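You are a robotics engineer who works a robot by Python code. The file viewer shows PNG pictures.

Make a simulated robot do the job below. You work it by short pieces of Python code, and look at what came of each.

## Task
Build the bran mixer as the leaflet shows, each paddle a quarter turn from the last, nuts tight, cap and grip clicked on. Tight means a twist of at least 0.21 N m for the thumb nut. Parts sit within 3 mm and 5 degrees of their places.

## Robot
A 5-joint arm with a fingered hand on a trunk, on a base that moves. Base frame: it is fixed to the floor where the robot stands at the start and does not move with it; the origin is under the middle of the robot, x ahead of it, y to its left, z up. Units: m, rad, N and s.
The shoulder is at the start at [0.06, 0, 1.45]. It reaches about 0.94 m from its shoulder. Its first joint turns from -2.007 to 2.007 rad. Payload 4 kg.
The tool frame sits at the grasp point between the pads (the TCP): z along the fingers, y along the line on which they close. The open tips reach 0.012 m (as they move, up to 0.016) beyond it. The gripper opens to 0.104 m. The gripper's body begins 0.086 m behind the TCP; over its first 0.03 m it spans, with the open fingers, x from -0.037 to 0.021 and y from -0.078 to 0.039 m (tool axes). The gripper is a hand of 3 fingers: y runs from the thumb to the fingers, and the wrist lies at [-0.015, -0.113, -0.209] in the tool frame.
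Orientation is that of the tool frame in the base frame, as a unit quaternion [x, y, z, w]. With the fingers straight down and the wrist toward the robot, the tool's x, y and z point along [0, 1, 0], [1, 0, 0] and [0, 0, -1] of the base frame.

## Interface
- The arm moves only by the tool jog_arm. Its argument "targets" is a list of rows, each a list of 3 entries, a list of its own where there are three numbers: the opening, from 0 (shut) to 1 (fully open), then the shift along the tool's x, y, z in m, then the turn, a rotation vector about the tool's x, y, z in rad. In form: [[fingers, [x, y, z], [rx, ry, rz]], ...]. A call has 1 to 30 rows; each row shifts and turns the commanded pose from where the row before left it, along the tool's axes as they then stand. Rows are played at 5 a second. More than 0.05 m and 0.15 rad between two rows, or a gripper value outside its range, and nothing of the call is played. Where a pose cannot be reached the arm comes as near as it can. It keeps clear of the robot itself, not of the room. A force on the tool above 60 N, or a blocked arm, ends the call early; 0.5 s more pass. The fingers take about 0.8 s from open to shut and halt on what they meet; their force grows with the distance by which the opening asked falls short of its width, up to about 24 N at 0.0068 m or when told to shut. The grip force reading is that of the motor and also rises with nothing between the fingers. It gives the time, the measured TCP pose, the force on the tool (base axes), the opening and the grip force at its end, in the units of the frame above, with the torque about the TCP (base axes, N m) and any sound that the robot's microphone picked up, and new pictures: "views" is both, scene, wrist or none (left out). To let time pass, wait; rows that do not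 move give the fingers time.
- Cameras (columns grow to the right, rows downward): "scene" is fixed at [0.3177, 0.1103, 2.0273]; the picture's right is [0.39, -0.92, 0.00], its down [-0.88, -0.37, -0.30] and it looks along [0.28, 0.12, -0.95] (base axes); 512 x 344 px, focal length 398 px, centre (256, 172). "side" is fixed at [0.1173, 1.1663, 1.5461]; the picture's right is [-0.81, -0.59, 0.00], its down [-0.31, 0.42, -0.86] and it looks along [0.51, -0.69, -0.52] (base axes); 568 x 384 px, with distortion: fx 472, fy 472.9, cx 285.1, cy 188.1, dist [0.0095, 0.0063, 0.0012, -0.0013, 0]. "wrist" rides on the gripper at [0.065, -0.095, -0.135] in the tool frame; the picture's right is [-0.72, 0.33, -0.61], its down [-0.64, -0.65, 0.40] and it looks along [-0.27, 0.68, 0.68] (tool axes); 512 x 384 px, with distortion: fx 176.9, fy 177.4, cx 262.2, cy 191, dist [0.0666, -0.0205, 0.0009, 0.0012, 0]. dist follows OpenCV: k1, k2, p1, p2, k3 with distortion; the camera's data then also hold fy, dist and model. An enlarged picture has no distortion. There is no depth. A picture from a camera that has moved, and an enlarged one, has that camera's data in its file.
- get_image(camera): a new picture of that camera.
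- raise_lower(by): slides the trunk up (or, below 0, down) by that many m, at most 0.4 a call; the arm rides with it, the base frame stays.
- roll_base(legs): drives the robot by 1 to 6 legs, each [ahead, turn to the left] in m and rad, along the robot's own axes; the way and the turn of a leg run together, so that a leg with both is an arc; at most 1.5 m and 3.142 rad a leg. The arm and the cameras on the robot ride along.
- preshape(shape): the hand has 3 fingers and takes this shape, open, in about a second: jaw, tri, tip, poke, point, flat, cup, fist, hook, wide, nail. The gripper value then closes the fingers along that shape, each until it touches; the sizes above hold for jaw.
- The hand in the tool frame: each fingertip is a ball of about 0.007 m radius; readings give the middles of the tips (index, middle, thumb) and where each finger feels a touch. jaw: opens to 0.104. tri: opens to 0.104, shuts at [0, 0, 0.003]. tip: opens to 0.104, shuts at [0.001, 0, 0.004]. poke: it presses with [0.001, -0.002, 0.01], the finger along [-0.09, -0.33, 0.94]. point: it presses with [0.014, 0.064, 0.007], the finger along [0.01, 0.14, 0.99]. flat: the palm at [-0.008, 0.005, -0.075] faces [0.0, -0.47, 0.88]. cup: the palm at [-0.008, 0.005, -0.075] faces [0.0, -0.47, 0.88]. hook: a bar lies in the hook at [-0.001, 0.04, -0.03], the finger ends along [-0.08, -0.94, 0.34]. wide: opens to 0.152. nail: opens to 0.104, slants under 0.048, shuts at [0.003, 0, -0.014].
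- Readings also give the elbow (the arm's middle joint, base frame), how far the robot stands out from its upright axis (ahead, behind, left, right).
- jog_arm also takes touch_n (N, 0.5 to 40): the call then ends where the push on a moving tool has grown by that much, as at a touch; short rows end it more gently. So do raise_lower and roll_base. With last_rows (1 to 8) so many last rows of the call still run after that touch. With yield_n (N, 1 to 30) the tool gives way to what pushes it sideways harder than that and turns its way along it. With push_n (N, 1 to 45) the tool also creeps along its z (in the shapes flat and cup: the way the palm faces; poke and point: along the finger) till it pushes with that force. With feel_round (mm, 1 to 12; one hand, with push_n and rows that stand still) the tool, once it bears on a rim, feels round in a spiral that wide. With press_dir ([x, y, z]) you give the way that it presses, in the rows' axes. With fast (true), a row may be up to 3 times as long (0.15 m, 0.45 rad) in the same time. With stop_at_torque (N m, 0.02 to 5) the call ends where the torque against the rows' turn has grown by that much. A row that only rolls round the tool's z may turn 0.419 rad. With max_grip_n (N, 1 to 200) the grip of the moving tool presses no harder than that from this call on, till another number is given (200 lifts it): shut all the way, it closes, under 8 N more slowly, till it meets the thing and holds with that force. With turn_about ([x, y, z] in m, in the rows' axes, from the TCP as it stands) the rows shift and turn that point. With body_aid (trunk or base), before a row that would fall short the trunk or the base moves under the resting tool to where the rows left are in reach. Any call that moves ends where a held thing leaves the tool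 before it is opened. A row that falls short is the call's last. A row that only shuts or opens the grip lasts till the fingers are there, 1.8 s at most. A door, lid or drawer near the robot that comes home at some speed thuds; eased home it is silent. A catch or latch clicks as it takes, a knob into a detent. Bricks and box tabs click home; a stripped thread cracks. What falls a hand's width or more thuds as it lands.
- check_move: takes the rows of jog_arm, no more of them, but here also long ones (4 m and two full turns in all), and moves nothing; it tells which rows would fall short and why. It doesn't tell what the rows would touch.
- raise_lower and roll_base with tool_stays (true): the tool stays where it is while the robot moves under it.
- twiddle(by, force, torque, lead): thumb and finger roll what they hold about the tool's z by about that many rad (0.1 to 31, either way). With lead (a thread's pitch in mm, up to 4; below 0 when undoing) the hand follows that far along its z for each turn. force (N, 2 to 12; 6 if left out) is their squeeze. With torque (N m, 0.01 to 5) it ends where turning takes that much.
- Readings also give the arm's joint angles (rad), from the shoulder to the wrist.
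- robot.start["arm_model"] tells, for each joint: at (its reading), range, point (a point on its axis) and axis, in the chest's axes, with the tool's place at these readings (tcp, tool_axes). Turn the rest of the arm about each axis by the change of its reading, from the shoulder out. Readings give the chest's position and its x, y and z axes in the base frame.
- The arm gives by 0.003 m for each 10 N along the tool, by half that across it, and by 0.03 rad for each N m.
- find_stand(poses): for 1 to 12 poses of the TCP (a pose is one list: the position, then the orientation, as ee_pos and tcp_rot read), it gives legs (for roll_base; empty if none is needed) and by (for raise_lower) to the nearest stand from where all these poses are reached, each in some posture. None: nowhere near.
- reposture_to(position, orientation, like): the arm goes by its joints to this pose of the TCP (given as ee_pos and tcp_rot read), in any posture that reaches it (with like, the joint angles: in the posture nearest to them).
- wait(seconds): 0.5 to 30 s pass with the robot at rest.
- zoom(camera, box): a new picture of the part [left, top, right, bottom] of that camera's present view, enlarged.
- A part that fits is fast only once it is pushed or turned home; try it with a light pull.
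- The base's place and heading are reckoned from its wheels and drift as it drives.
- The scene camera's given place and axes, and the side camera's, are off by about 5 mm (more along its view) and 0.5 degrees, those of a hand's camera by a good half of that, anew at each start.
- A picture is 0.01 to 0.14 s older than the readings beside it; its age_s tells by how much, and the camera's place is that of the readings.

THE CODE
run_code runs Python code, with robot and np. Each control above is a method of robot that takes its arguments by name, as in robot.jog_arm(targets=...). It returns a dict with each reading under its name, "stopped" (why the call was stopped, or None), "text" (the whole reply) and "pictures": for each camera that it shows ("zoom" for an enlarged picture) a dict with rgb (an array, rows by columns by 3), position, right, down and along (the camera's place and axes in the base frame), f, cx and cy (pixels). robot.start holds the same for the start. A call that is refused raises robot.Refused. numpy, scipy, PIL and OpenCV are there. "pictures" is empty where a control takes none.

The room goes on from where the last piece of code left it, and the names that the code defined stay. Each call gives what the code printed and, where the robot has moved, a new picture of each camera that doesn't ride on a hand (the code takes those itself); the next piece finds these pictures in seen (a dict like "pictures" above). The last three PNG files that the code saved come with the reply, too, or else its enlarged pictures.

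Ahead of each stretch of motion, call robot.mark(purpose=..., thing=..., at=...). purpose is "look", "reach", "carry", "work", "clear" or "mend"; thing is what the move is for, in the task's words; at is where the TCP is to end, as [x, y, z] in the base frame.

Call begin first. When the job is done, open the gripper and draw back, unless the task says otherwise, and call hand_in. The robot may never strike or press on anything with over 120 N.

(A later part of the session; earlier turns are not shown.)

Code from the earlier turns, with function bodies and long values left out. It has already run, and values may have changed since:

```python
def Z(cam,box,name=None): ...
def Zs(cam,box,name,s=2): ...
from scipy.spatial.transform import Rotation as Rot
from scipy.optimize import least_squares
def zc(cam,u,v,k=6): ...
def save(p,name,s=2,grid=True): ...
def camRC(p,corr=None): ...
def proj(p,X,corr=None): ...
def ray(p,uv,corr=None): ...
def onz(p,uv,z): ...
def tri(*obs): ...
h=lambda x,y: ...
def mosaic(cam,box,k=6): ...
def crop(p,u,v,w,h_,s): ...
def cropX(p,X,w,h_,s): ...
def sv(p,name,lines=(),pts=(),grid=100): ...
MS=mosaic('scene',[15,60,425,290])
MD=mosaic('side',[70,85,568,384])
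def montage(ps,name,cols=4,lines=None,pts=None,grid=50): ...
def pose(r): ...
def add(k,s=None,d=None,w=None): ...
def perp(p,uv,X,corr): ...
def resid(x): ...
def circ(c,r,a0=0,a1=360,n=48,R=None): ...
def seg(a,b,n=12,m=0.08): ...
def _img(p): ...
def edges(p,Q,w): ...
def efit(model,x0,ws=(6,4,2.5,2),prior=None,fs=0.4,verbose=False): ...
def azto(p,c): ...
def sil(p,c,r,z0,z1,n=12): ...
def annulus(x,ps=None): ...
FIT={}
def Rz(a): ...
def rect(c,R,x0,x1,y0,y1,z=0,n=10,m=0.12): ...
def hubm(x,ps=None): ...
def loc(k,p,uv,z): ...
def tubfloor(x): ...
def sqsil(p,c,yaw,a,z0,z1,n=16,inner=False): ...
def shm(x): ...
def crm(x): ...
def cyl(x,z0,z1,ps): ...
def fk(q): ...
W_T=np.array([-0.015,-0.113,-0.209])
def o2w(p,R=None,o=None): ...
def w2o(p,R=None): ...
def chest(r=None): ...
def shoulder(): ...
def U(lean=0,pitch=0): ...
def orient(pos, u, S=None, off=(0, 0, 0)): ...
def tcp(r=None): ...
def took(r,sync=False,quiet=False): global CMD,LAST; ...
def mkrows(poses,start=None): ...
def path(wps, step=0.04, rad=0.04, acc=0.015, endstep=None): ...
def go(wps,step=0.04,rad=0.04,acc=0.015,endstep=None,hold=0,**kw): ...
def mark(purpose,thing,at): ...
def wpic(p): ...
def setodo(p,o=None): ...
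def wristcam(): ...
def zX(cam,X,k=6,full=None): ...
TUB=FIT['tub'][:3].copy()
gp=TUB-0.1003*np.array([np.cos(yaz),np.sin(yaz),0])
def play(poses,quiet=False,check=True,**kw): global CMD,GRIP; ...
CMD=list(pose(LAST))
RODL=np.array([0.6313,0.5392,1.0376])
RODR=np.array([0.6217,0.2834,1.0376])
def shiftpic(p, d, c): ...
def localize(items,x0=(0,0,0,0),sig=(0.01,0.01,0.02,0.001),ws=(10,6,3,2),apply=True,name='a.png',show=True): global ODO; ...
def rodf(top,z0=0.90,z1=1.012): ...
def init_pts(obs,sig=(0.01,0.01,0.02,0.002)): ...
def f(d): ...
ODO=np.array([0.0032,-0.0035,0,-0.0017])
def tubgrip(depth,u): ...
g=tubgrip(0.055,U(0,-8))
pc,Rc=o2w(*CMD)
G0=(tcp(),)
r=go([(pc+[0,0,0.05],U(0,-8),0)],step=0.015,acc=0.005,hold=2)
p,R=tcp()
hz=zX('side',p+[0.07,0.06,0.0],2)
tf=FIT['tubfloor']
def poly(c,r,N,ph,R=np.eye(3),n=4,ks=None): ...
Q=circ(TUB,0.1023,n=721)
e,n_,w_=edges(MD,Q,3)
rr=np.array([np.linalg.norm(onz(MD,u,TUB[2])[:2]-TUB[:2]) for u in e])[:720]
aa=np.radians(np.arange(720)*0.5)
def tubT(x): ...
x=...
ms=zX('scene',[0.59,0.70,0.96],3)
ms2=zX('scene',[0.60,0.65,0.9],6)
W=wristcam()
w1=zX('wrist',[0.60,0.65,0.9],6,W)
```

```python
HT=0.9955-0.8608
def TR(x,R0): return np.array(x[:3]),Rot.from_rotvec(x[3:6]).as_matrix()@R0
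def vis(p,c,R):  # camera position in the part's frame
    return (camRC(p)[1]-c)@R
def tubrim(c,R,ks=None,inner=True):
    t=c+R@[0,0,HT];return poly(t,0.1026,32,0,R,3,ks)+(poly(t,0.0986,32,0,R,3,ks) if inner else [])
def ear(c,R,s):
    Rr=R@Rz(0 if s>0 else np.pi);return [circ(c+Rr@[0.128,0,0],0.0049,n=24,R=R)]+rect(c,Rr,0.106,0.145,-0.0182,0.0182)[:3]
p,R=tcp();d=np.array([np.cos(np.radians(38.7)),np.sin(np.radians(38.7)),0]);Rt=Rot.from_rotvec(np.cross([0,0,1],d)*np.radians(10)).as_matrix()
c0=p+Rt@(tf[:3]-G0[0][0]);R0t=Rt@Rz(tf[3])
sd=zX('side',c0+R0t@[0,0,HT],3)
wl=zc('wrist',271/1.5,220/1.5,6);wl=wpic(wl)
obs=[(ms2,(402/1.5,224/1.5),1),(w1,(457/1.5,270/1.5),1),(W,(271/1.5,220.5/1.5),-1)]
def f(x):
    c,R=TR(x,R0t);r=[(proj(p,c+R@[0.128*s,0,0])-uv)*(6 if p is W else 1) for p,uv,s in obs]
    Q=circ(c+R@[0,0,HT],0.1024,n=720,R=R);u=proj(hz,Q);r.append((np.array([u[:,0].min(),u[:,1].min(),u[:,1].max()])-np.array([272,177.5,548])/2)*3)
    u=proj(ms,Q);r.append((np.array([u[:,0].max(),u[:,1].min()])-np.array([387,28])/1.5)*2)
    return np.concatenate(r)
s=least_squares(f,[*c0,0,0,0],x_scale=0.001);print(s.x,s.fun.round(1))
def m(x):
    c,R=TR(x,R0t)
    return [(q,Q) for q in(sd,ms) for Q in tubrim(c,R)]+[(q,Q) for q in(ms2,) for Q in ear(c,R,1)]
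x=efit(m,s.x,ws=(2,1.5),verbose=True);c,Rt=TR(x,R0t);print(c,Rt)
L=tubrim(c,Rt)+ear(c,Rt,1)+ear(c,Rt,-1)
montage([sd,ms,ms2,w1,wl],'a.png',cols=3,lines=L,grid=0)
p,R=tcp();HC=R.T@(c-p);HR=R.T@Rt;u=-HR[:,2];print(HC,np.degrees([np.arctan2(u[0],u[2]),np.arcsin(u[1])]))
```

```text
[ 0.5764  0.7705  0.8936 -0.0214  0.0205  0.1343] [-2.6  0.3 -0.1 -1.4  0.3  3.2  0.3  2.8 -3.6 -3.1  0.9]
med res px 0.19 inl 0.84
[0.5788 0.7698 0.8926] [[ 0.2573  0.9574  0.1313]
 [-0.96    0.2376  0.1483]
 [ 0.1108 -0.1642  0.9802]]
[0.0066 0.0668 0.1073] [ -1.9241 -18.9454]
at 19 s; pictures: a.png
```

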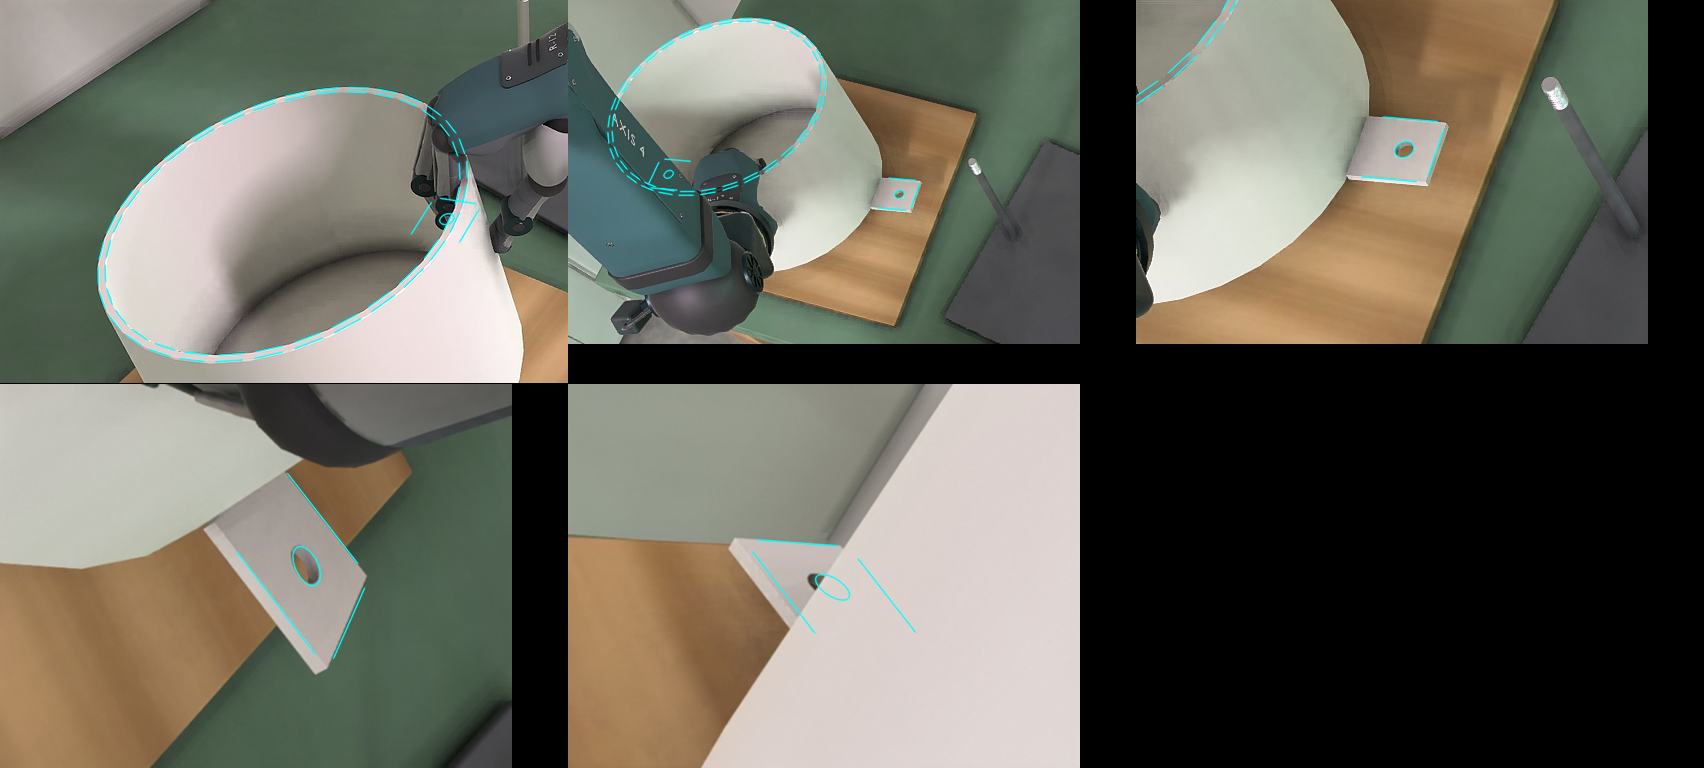

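```python
MID=(RODL+RODR)/2;YAWB=np.arctan2(*(RODR-RODL)[1::-1]);print(MID,np.degrees(YAWB))
def yawof(R): return np.arctan2(R[1,0],R[0,0])
def wrap(a): return (a+np.pi)%(2*np.pi)-np.pi
def heading(): 
    c,Rc=chest();return yawof(Rc)+ODO[2]
def railfor(target,HC,HR,yaw):
    S=shoulder();hd=heading();e=np.array([np.cos(hd),np.sin(hd),0])
    f=lambda t:wrap(yawof(orient(target,-HR[:,2],S+t[0]*e,HC)@HR)-yaw)
    t=least_squares(f,[0.]).x[0];R=orient(target,-HR[:,2],S+t*e,HC)
    return t,S+t*e,target-R@HC,R
tgt=np.array([MID[0],MID[1],1.055])
t,S1,p1,R1=railfor(tgt,HC,HR,YAWB);print(t,S1,p1,np.degrees(np.arctan2(R1[1,1],R1[0,1])))
w=p1+R1@W_T;print('wrist',w,np.linalg.norm(w-S1))
# where the tub is now relative to the shoulder when level
print(np.linalg.norm((tgt-S1)[:2]),np.linalg.norm((c-shoulder())[:2]))
```

```text
[0.6265 0.4113 1.0376] -92.14926296712667
-0.25978793701453234 [0.1402 0.1751 1.4475] [0.5391 0.3658 1.1346] 21.581306483110772
wrist [0.3849 0.2811 1.295 ] 0.307253209965686
0.5406289719841182 0.5168217589856731
at 19 s; pictures: none, as the robot has not moved
```

```python
u=-HR[:,2];hd=heading();e=np.array([np.cos(hd),np.sin(hd),0])
def tcpfor(X,HC,u): return X-orient(X,u,None,HC)@HC
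X2=np.array([MID[0],MID[1],1.07])-t*e
X1=np.array([0.60,0.765,1.07])
r=go([(tcpfor(X1,HC,u),u,0),(tcpfor(X2,HC,u),u,0)],step=0.03,acc=0.008,rad=0.035)
print(r['fingertips'],r.get('touch'))
r=robot.roll_base(legs=[[float(t),0]]);took(r,sync=True);print(r['text'])
p,R=tcp();c=p+R@HC;Rt=R@HR;print(c,np.degrees(yawof(Rt)),Rt[:,2])
L=tubrim(c,Rt)+ear(c,Rt,1)+ear(c,Rt,-1)
sd=zX('side',c+[0,0.02,0.06],2.4);ms=zX('scene',c+[0,-0.03,0.05],2.5)
montage([crop(sd,284,192,568,384,1.5),crop(ms,256,172,512,344,1.5)],'a.png',cols=2,lines=L)
```

```text
t 22.0 tcp [0.5859 0.6216 1.1504] lean/pitch [ -2.   -18.69] yaz 21.65 F [0.3, -0.4, -5.3] M [-0.18, 0.52, -0.04] gap 0.0 23.6 stop None {'touch': [[0.0052, 0.0006, 0.0018], [-0.0098, 0.001, 0.0004], [0.0011, -0.0035, 0.0041]]}
[[0.0053, 0.0047, 0.0038], [-0.0111, 0.0048, 0.0017], [0.001, -0.0073, 0.0021]] [[0.0052, 0.0006, 0.0018], [-0.0098, 0.001, 0.0004], [0.0011, -0.0035, 0.0041]]
t 24.2 tcp [0.5375 0.3653 1.1497] lean/pitch [ -1.92 -18.86] yaz 21.91 F [0.3, 0.9, -5.3] M [-0.22, 0.48, 0.0] gap 0.0 23.5 stop None {'touch': [[0.0066, 0.001, 0.0023], [-0.0122, 0.0014, 0.0015], [0.0012, -0.003, 0.0044]]}
t: 24.2
ee_pos: [0.5343, 0.3688, 1.1514]
tcp_rot: [0.55, 0.819, 0.145, 0.078]
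ft_force: [0.3, 0.9, -5.3]
moment: [-0.22, 0.48, 0.0]
finger_gap: 0.0
finger_force: 23.5
shape: jaw
fingertips: [[0.0065, 0.0052, 0.0031], [-0.0114, 0.0061, 0.004], [0.0015, -0.0071, 0.0032]]
touch: [[0.0066, 0.001, 0.0023], [-0.0122, 0.0014, 0.0015], [0.0012, -0.003, 0.0044]]
joint angles: [0.969, 0.766, 0.0, 2.466, 0.0, -1.065, 0.04]
elbow: [0.3769, 0.2842, 1.6705]
trunk travel left (down, up): [-0.963, 0.027]
robot x, y, heading: [0.1286, 0.1163, 1.383]
stands out: [0.349, 0.286, 0.326, 0.399]
chest position: [0.125, 0.1182, 1.4501]
chest axes: [[0.1863, 0.9825, 0.0005], [-0.9825, 0.1863, 0.0003], [0.0002, -0.0005, 1.0]]
[0.6245 0.4113 1.07  ] -91.81727573574398 [0.0014 0.0006 1.    ]
at 24 s; pictures: scene, side, a.png
```

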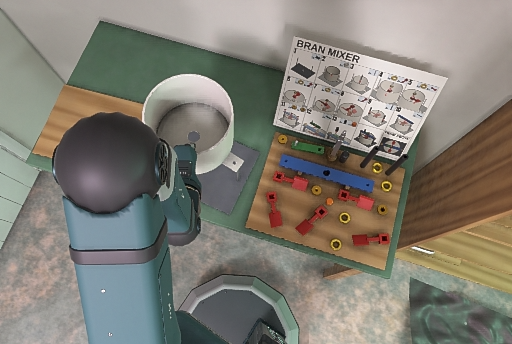

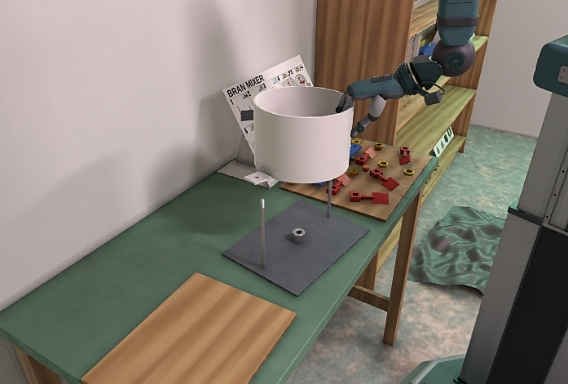

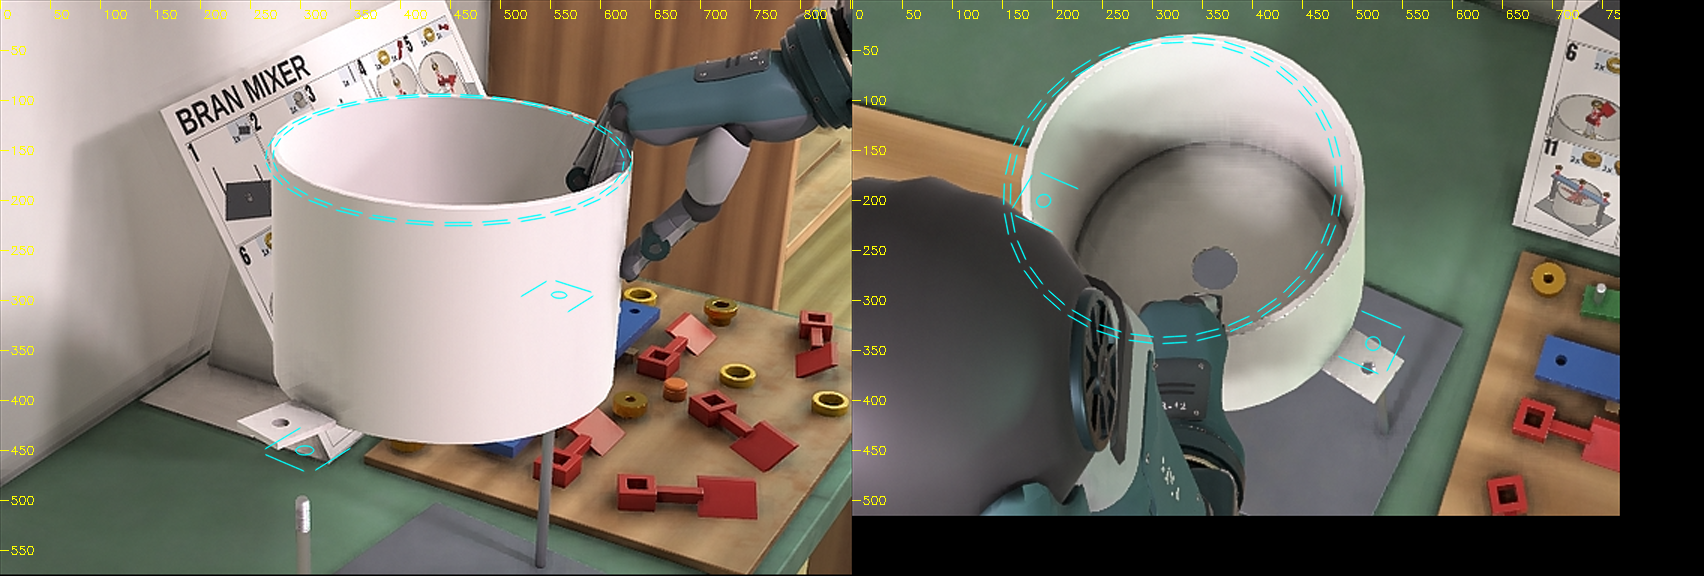

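```python
def tubpics(c,Rt):
    P_={'sd':zX('side',c+Rt@[0,0,HT],4),'ms':zX('scene',c+Rt@[0,0,HT],3.5),'sl':zX('side',c+Rt@[-0.128,0,-0.01],6),'mr':zX('scene',c+Rt@[0.128,0,0],6),'mc':zX('scene',c,6)}
    return P_
def tubfit(P_,c,Rt,ws=(3,2,1.5),hole=True):
    def m(x):
        c,R=TR(x,Rt)
        return [(P_[k],Q) for k in('sd','ms') for Q in tubrim(c,R)]+[(P_['mr'],Q) for Q in ear(c,R,1)]+[(P_['sl'],Q) for Q in ear(c,R,-1)]+([(P_['mc'],circ(c,0.0158,R=R))] if hole else [])
    x=efit(m,[*c,0,0,0],ws=ws,verbose=True);return TR(x,Rt)
def tubrep(c,Rt):
    eR=c+Rt@[0.128,0,-0.002];eL=c+Rt@[-0.128,0,-0.002]
    print('c',c,'yaw err',np.degrees(wrap(yawof(Rt)-YAWB)).round(2),'up',Rt[:,2],'earR-rod',(eR-RODR)*1000,'earL-rod',(eL-RODL)*1000)
def f(x):
    c_,R=TR(x,Rt);r=[proj(ms,c_+R@[0.128,0,0])-np.array([1368-852,367])/1.5,proj(sd,c_+R@[-0.128,0,0])-np.array([281,423])/1.5,proj(ms,c_)-np.array([1215-852,268.5])/1.5]
    Q=circ(c_+R@[0,0,HT],0.1024,n=720,R=R);u=proj(sd,Q);r.append((np.array([u[:,0].min(),u[:,1].min(),u[:,1].max()])-np.array([273,95,209])/1.5))
    u=proj(ms,Q);r.append((np.array([u[:,0].max(),u[:,1].min()])-np.array([1364-852,33])/1.5))
    return np.concatenate(r)
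s=least_squares(f,[*c,0,0,0],x_scale=0.001);print(s.x,s.fun.round(1));c,Rt=TR(s.x,Rt)
P_=tubpics(c,Rt);c,Rt=tubfit(P_,c,Rt);tubrep(c,Rt)
montage(list(P_.values()),'a.png',cols=3,lines=tubrim(c,Rt)+ear(c,Rt,1)+ear(c,Rt,-1)+[circ(c,0.0158,R=Rt)],grid=0)
p,R=tcp();HC=R.T@(c-p);HR=R.T@Rt;u=-HR[:,2];print(HC,np.degrees([np.arctan2(u[0],u[2]),np.arcsin(u[1])]))
t,S1,p1,R1=railfor(tgt,HC,HR,YAWB);print(t,S1,p1)
```

```text
[ 0.6287  0.4064  1.0701  0.0504  0.0097 -0.1477] [ 0.4 -0.2 -0.4 -0.  -0.1 -0.  -0.6 -0.2 -0.4 -0.2  1.5]
med res px 0.45 inl 0.64
c [0.6286 0.406  1.0704] yaw err -8.69 up [ 0.0142 -0.0431  0.999 ] earR-rod [-17.1424  -2.9681  25.7322] earL-rod [21.3489 -7.5313 35.8963]
[0.0001 0.0687 0.1073] [  0.8208 -18.6688]
-0.07766585023444722 [0.1251 0.0973 1.4484] [0.5409 0.3606 1.1347]
at 24 s; pictures: a.png
```

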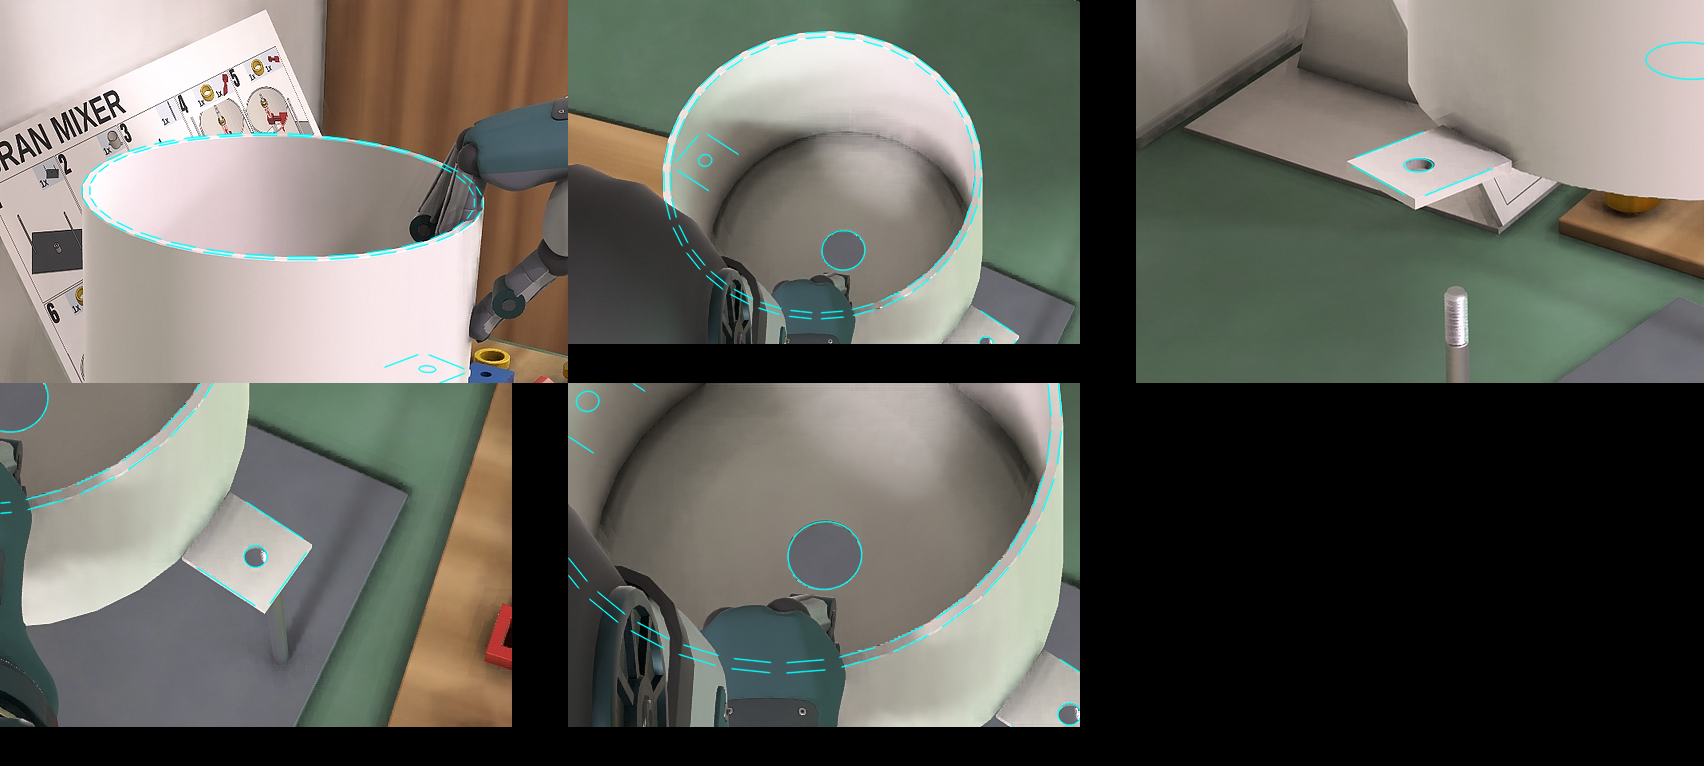

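```python
u=-HR[:,2];hd=heading();e=np.array([np.cos(hd),np.sin(hd),0])
X2=np.array([MID[0],MID[1],1.06])-t*e
r=go([(tcpfor(X2,HC,u),u,0)],step=0.02,acc=0.006);print(r['fingertips'])
p,R=tcp();c=p+R@HC;Rt=R@HR
P_=tubpics(c,Rt)
montage(list(P_.values()),'a.png',cols=3,lines=tubrim(c,Rt)+ear(c,Rt,1)+ear(c,Rt,-1)+[circ(c,0.0158,R=Rt)],grid=100)
```

```text
t 26.6 tcp [0.5558 0.4368 1.1382] lean/pitch [  0.99 -18.76] yaz 31.52 F [0.2, 0.0, -5.0] M [-0.4, 0.31, 0.06] gap 0.0004 23.9 stop None {'touch': [[0.008, 0.0183, -0.0512], [-0.0156, 0.0062, 0.0033], [-0.0034, -0.0025, 0.0039]]}
[[0.0067, 0.0007, 0.0028], [-0.0135, 0.0115, 0.0043], [-0.0059, -0.0066, 0.0019]]
at 27 s; pictures: scene, side, a.png
```

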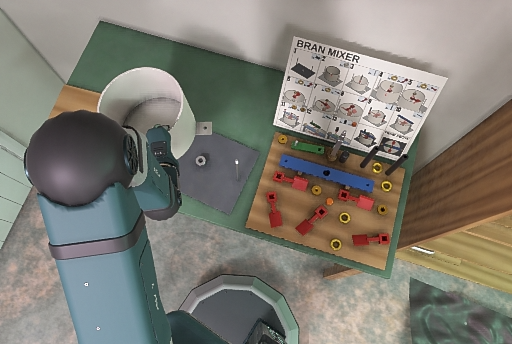

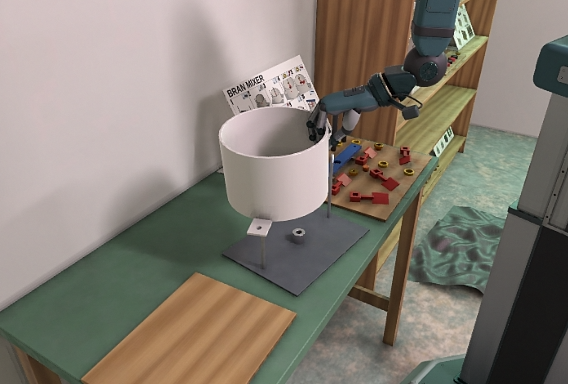

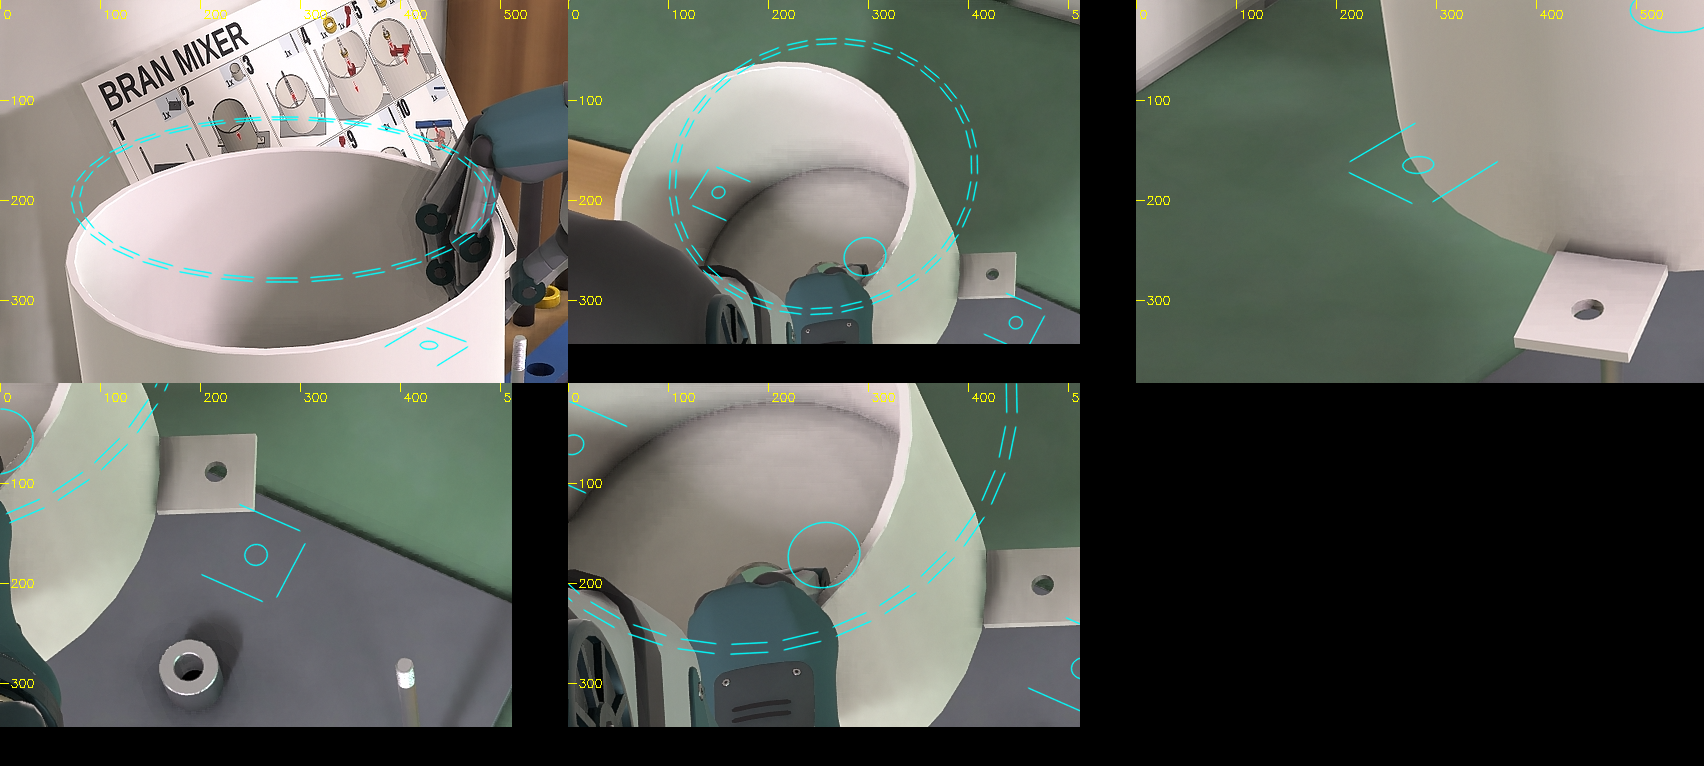

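```python
ims=[]
for i in range(3):
    r=robot.zoom(camera='side',box=[200,80,400,280]);q=dict(r['pictures']['zoom'],cam='side');ims.append(q);print({k:v for k,v in r.items() if k not in('pictures',)})
W=wristcam();ims.append(W)
montage(ims,'a.png',cols=2)
```

```text
{'stopped': None, 'text': '1.92 times; it has an f, cx and cy of its own', '1.92 times; it has an f, cx and cy of its own': ''}
{'stopped': None, 'text': '1.92 times; it has an f, cx and cy of its own', '1.92 times; it has an f, cx and cy of its own': ''}
{'stopped': None, 'text': '1.92 times; it has an f, cx and cy of its own', '1.92 times; it has an f, cx and cy of its own': ''}
at 27 s; pictures: a.png
```

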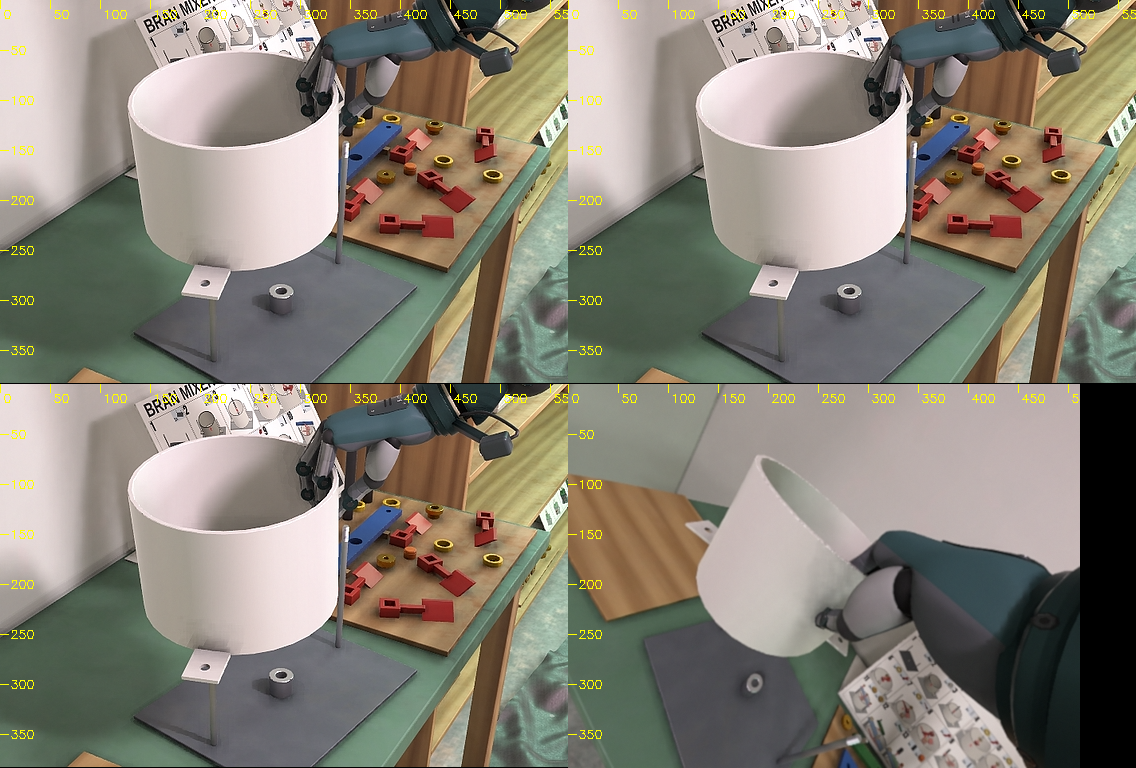

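```python
def tubinit(c,Rt,pts,ext):
    def f(x):
        c_,R=TR(x,Rt);r=[proj(p,c_+R@np.array(X))-np.array(uv) for p,X,uv in pts]
        Q=circ(c_+R@[0,0,HT],0.1024,n=720,R=R)
        for p,d in ext:
            u=proj(p,Q);v={'l':u[:,0].min(),'r':u[:,0].max(),'t':u[:,1].min(),'b':u[:,1].max()};r.append([v[k]-a for k,a in d.items()])
        return np.concatenate(r)
    s=least_squares(f,[*c,0,0,0],x_scale=0.001);print(s.fun.round(1));return TR(s.x,Rt)
c,Rt=tubinit(c,Rt,[(P_['mr'],(0.128,0,0),(216,471-383)),(P_['sl'],(-0.128,0,0),(1587-1136,309))],[(P_['sd'],dict(l=66,t=150,b=354)),(P_['ms'],dict(l=614-568,r=916-568,t=62))])
P_=tubpics(c,Rt);c,Rt=tubfit(P_,c,Rt,hole=False);tubrep(c,Rt)
montage(list(P_.values()),'a.png',cols=3,lines=tubrim(c,Rt)+ear(c,Rt,1)+ear(c,Rt,-1),grid=100)
p,R=tcp();HC=R.T@(c-p);HR=R.T@Rt;u=-HR[:,2];print(HC,np.degrees([np.arctan2(u[0],u[2]),np.arcsin(u[1])]))
print('rodL in tub frame',(RODL-c)@Rt,'TCP in tub frame',(p-c)@Rt,np.degrees(np.arctan2(*((p-c)@Rt)[1::-1])))
print('tilt in tool-horizontal axes (x left,y fwd)',np.degrees([Rt[:,2]@R[:,0],Rt[:,2]@np.cross(R[:,0],[0,0,1])]))
```

```text
[-1.1  0.2 -0.2  2.6  0.9 -2.3 -1.3  1.3  1.3 -1.4]
med res px 0.4 inl 0.66
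c [0.6157 0.5092 1.0517] yaw err 24.72 up [-0.0026  0.0825  0.9966] earR-rod [ 43.0098 107.7582  22.0412] earL-rod [-64.5389  87.6508   2.2658]
[0.0323 0.0564 0.1099] [ -3.4183 -21.0535]
rodL in tub frame [-0.0228  0.0263 -0.0117] TCP in tub frame [ 0.0504 -0.0855  0.0803] -59.494266866810065
tilt in tool-horizontal axes (x left,y fwd) [3.1882 2.3232]
at 27 s; pictures: a.png
```

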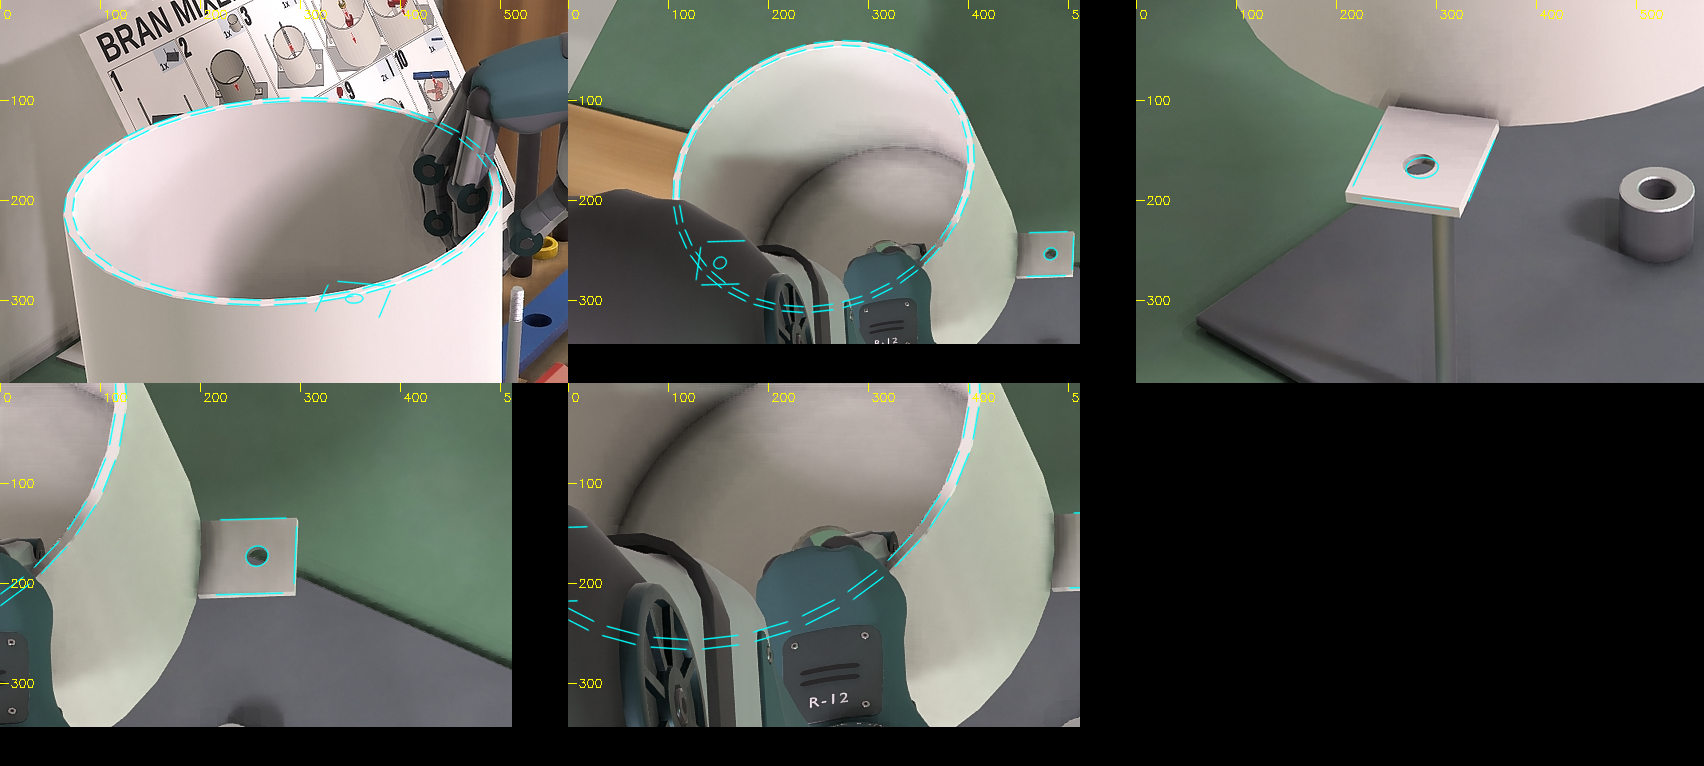

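```python
mark('mend','tub',[0.556,0.437,1.17])
pc,Rc=o2w(*CMD)
r=go([(pc+[0,0,0.018],U(0,-18),0),(pc+[0,0,0.035],U(-3,-14),0)],step=0.008,acc=0.004,hold=3,rad=0.01);print(r['fingertips'])
HC2=np.array([0.0001,0.0687,0.1073])
p,R=tcp();c=p+R@HC2
sd=zX('side',c+[0,0.02,0.06],2.4);ms=zX('scene',c+[0,-0.03,0.05],2.5)
sd=crop(sd,284,192,568,384,1.5);ms=crop(ms,256,172,512,344,1.5)
montage([sd,ms],'a.png',cols=2,pts=[c])
```

```text
t 28.7 tcp [0.5562 0.4361 1.1726] lean/pitch [ -2.93 -13.83] yaz 27.26 F [-0.3, 0.8, -5.0] M [-0.31, 0.38, 0.01] gap 0.0 24.2 stop None {'touch': [[0.0101, -0.0024, 0.0009], [-0.0139, 0.0032, 0.0015], [-0.0001, -0.0039, 0.0042]]}
[[0.0115, 0.002, 0.0037], [-0.0143, 0.0066, 0.0033], [-0.0006, -0.0078, 0.0022]]
at 29 s; pictures: scene, side, a.png
```

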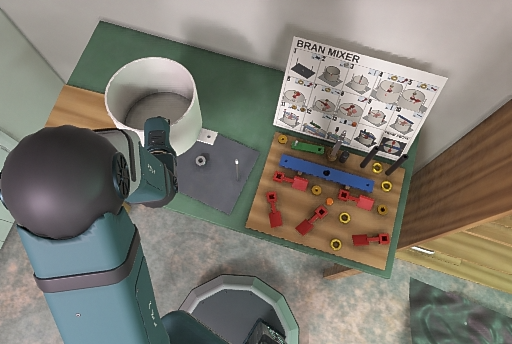

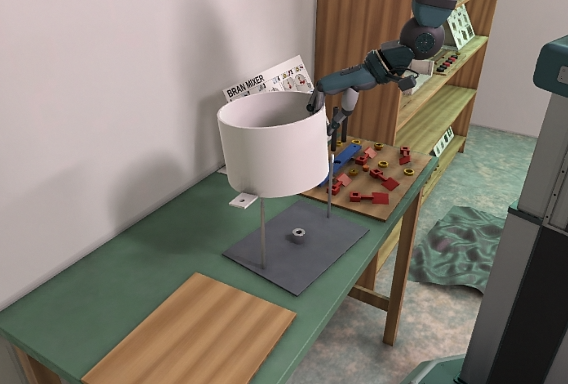

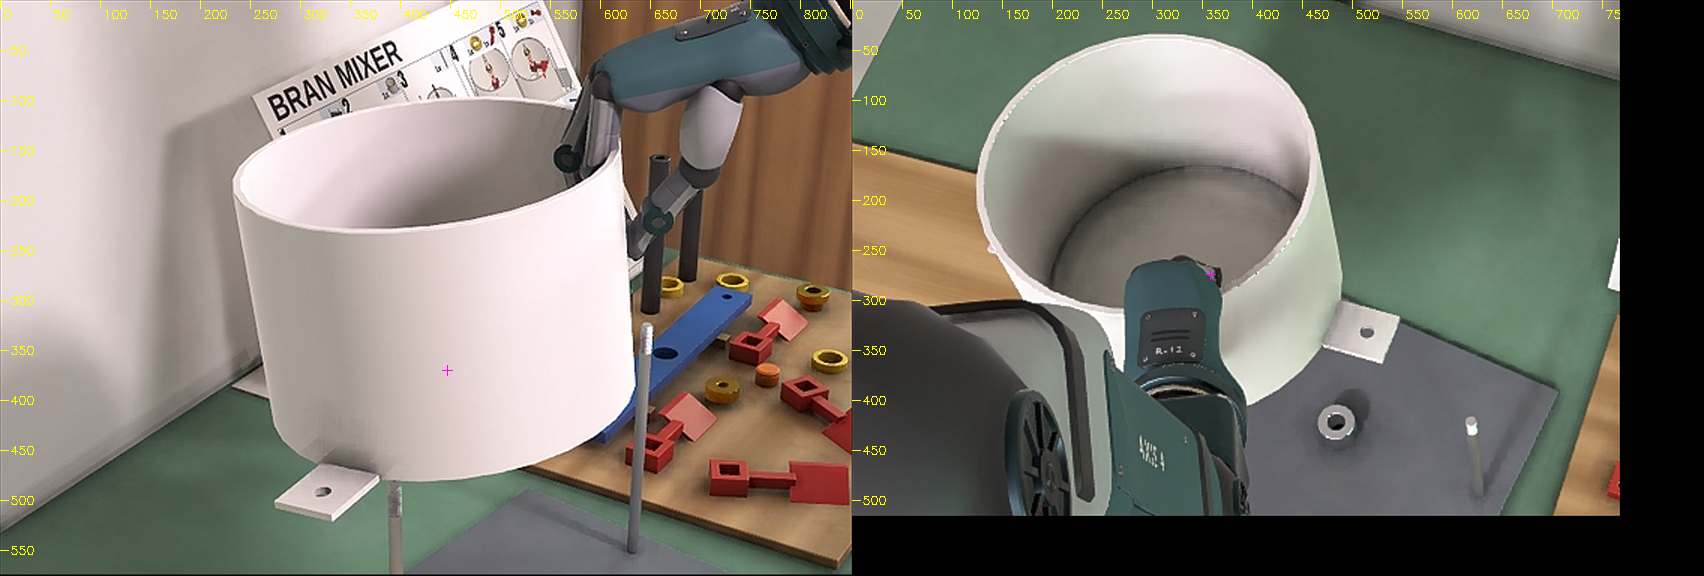

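```python
Rt=Rz(YAWB+0.1)
c,Rt=tubinit(c,Rt,[(ms,(0.128,0,0),(1367-852,331)),(sd,(-0.128,0,0),(323,492))],[(sd,dict(l=233,t=96,b=235)),(ms,dict(l=976-852,r=1315-852,t=34))])
P_=tubpics(c,Rt);c,Rt=tubfit(P_,c,Rt,hole=False,ws=(4,3,2,1.5));tubrep(c,Rt)
def tubhand():
    global HC,HR
    p,R=tcp();HC=R.T@(c-p);HR=R.T@Rt;u=-HR[:,2];print(HC,np.degrees([np.arctan2(u[0],u[2]),np.arcsin(u[1])]),'yaw in hand',np.degrees(wrap(yawof(Rt)-np.arctan2(R[1,1],R[0,1]))),'TCP in tub',(p-c)@Rt)
    print('tilt (left,fwd)',np.degrees([Rt[:,2]@R[:,0],Rt[:,2]@np.cross(R[:,0],[0,0,1])]))
def tubshow(): montage(list(P_.values()),'a.png',cols=3,lines=tubrim(c,Rt)+ear(c,Rt,1)+ear(c,Rt,-1),grid=100)
tubhand();tubshow();print('rodL in tub frame',(RODL-c)@Rt)
```

```text
[ 0.4 -0.1 -0.6  1.4  0.3 -0.5 -0.8 -0.7  0.7  0.4]
med res px 0.44 inl 0.69
c [0.6255 0.4929 1.0831] yaw err 7.82 up [0.1045 0.0326 0.994 ] earR-rod [16.2836 82.0838 46.3393] earL-rod [-18.6036  80.9683  40.6516]
[0.0132 0.0637 0.1087] [ -1.7762 -20.019 ] yaw in hand -111.59141648507168 TCP in tub [ 0.0516 -0.0837  0.0799]
tilt (left,fwd) [1.6686 6.1558]
rodL in tub frame [-0.0465  0.015  -0.0431]
at 29 s; pictures: a.png
```

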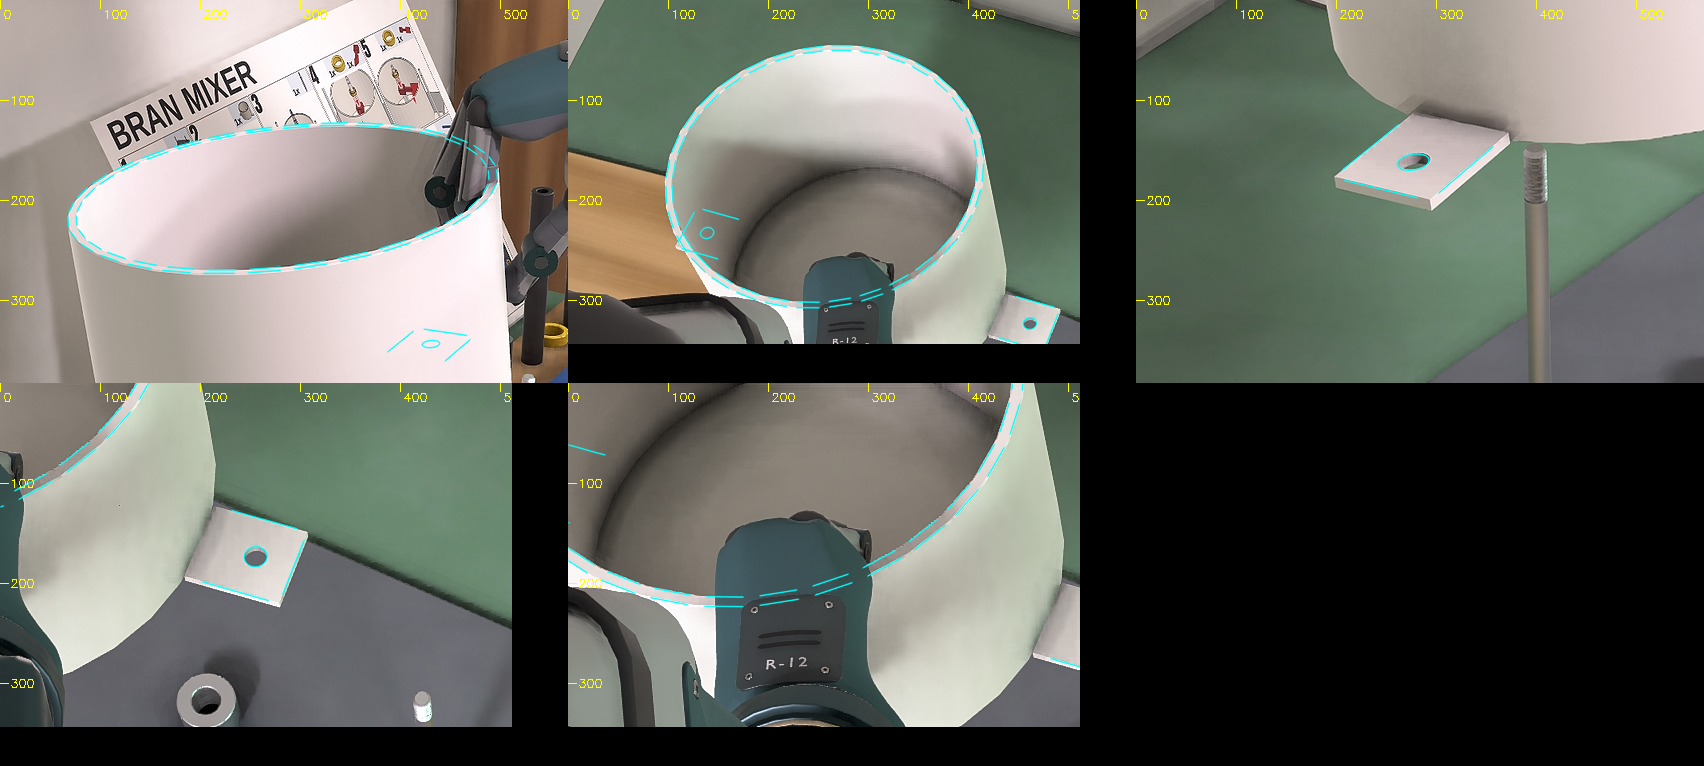

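```python
mark('carry','tub',[0.54,0.365,0.94])
uT=U(-3,-14)
def hpt(X): return HC+HR@np.array(X)
EL=(-0.128,0,-0.002);ER=(0.128,0,-0.002)
q=tcpfor(RODL+[0,0,0.010],hpt(EL),uT);Rq=orient(q,uT);print(q,(q+Rq@hpt(ER)-RODR)*1000)
pc,Rc=o2w(*CMD)
r=go([(np.array([q[0],q[1],pc[2]-0.012]),uT,0),(q,uT,0)],step=0.012,acc=0.003,hold=2,rad=0.02);print(r['fingertips'])
def tubnow(ws=(8,5,3,2,1.5)):
    global c,Rt,P_
    p,R=tcp();c=p+R@HC;Rt=R@HR;P_=tubpics(c,Rt);c,Rt=tubfit(P_,c,Rt,hole=False,ws=ws);tubrep(c,Rt);tubhand();tubshow()
tubnow()
```

```text
[0.5505 0.3641 1.1414] [ 0.5901  0.01   15.1278]
t 32.4 tcp [0.5521 0.364  1.1413] lean/pitch [ -2.98 -13.95] yaz 19.5 F [0.1, 0.6, -5.0] M [-0.39, 0.35, 0.03] gap 0.0 24.3 stop None {'touch': [[0.0091, -0.0044, -0.0005], [-0.0117, 0.0045, 0.0019], [-0.0032, -0.0032, 0.0038]]}
[[0.0108, 0.0003, 0.0019], [-0.0089, 0.0089, 0.0041], [-0.0044, -0.0077, 0.0019]]
med res px 0.08 inl 0.82
c [0.6276 0.416  1.0483] yaw err 0.77 up [ 0.1145 -0.0229  0.9932] earR-rod [2.5624 4.7038 6.1203] earL-rod [-0.8548  4.7768 11.2972]
[0.018  0.0635 0.1127] [  0.6623 -19.6799] yaw in hand -110.88446835994628 TCP in tub [ 0.0519 -0.0845  0.0849]
tilt (left,fwd) [-0.6236  5.6955]
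at 32 s; pictures: scene, side, a.png
```

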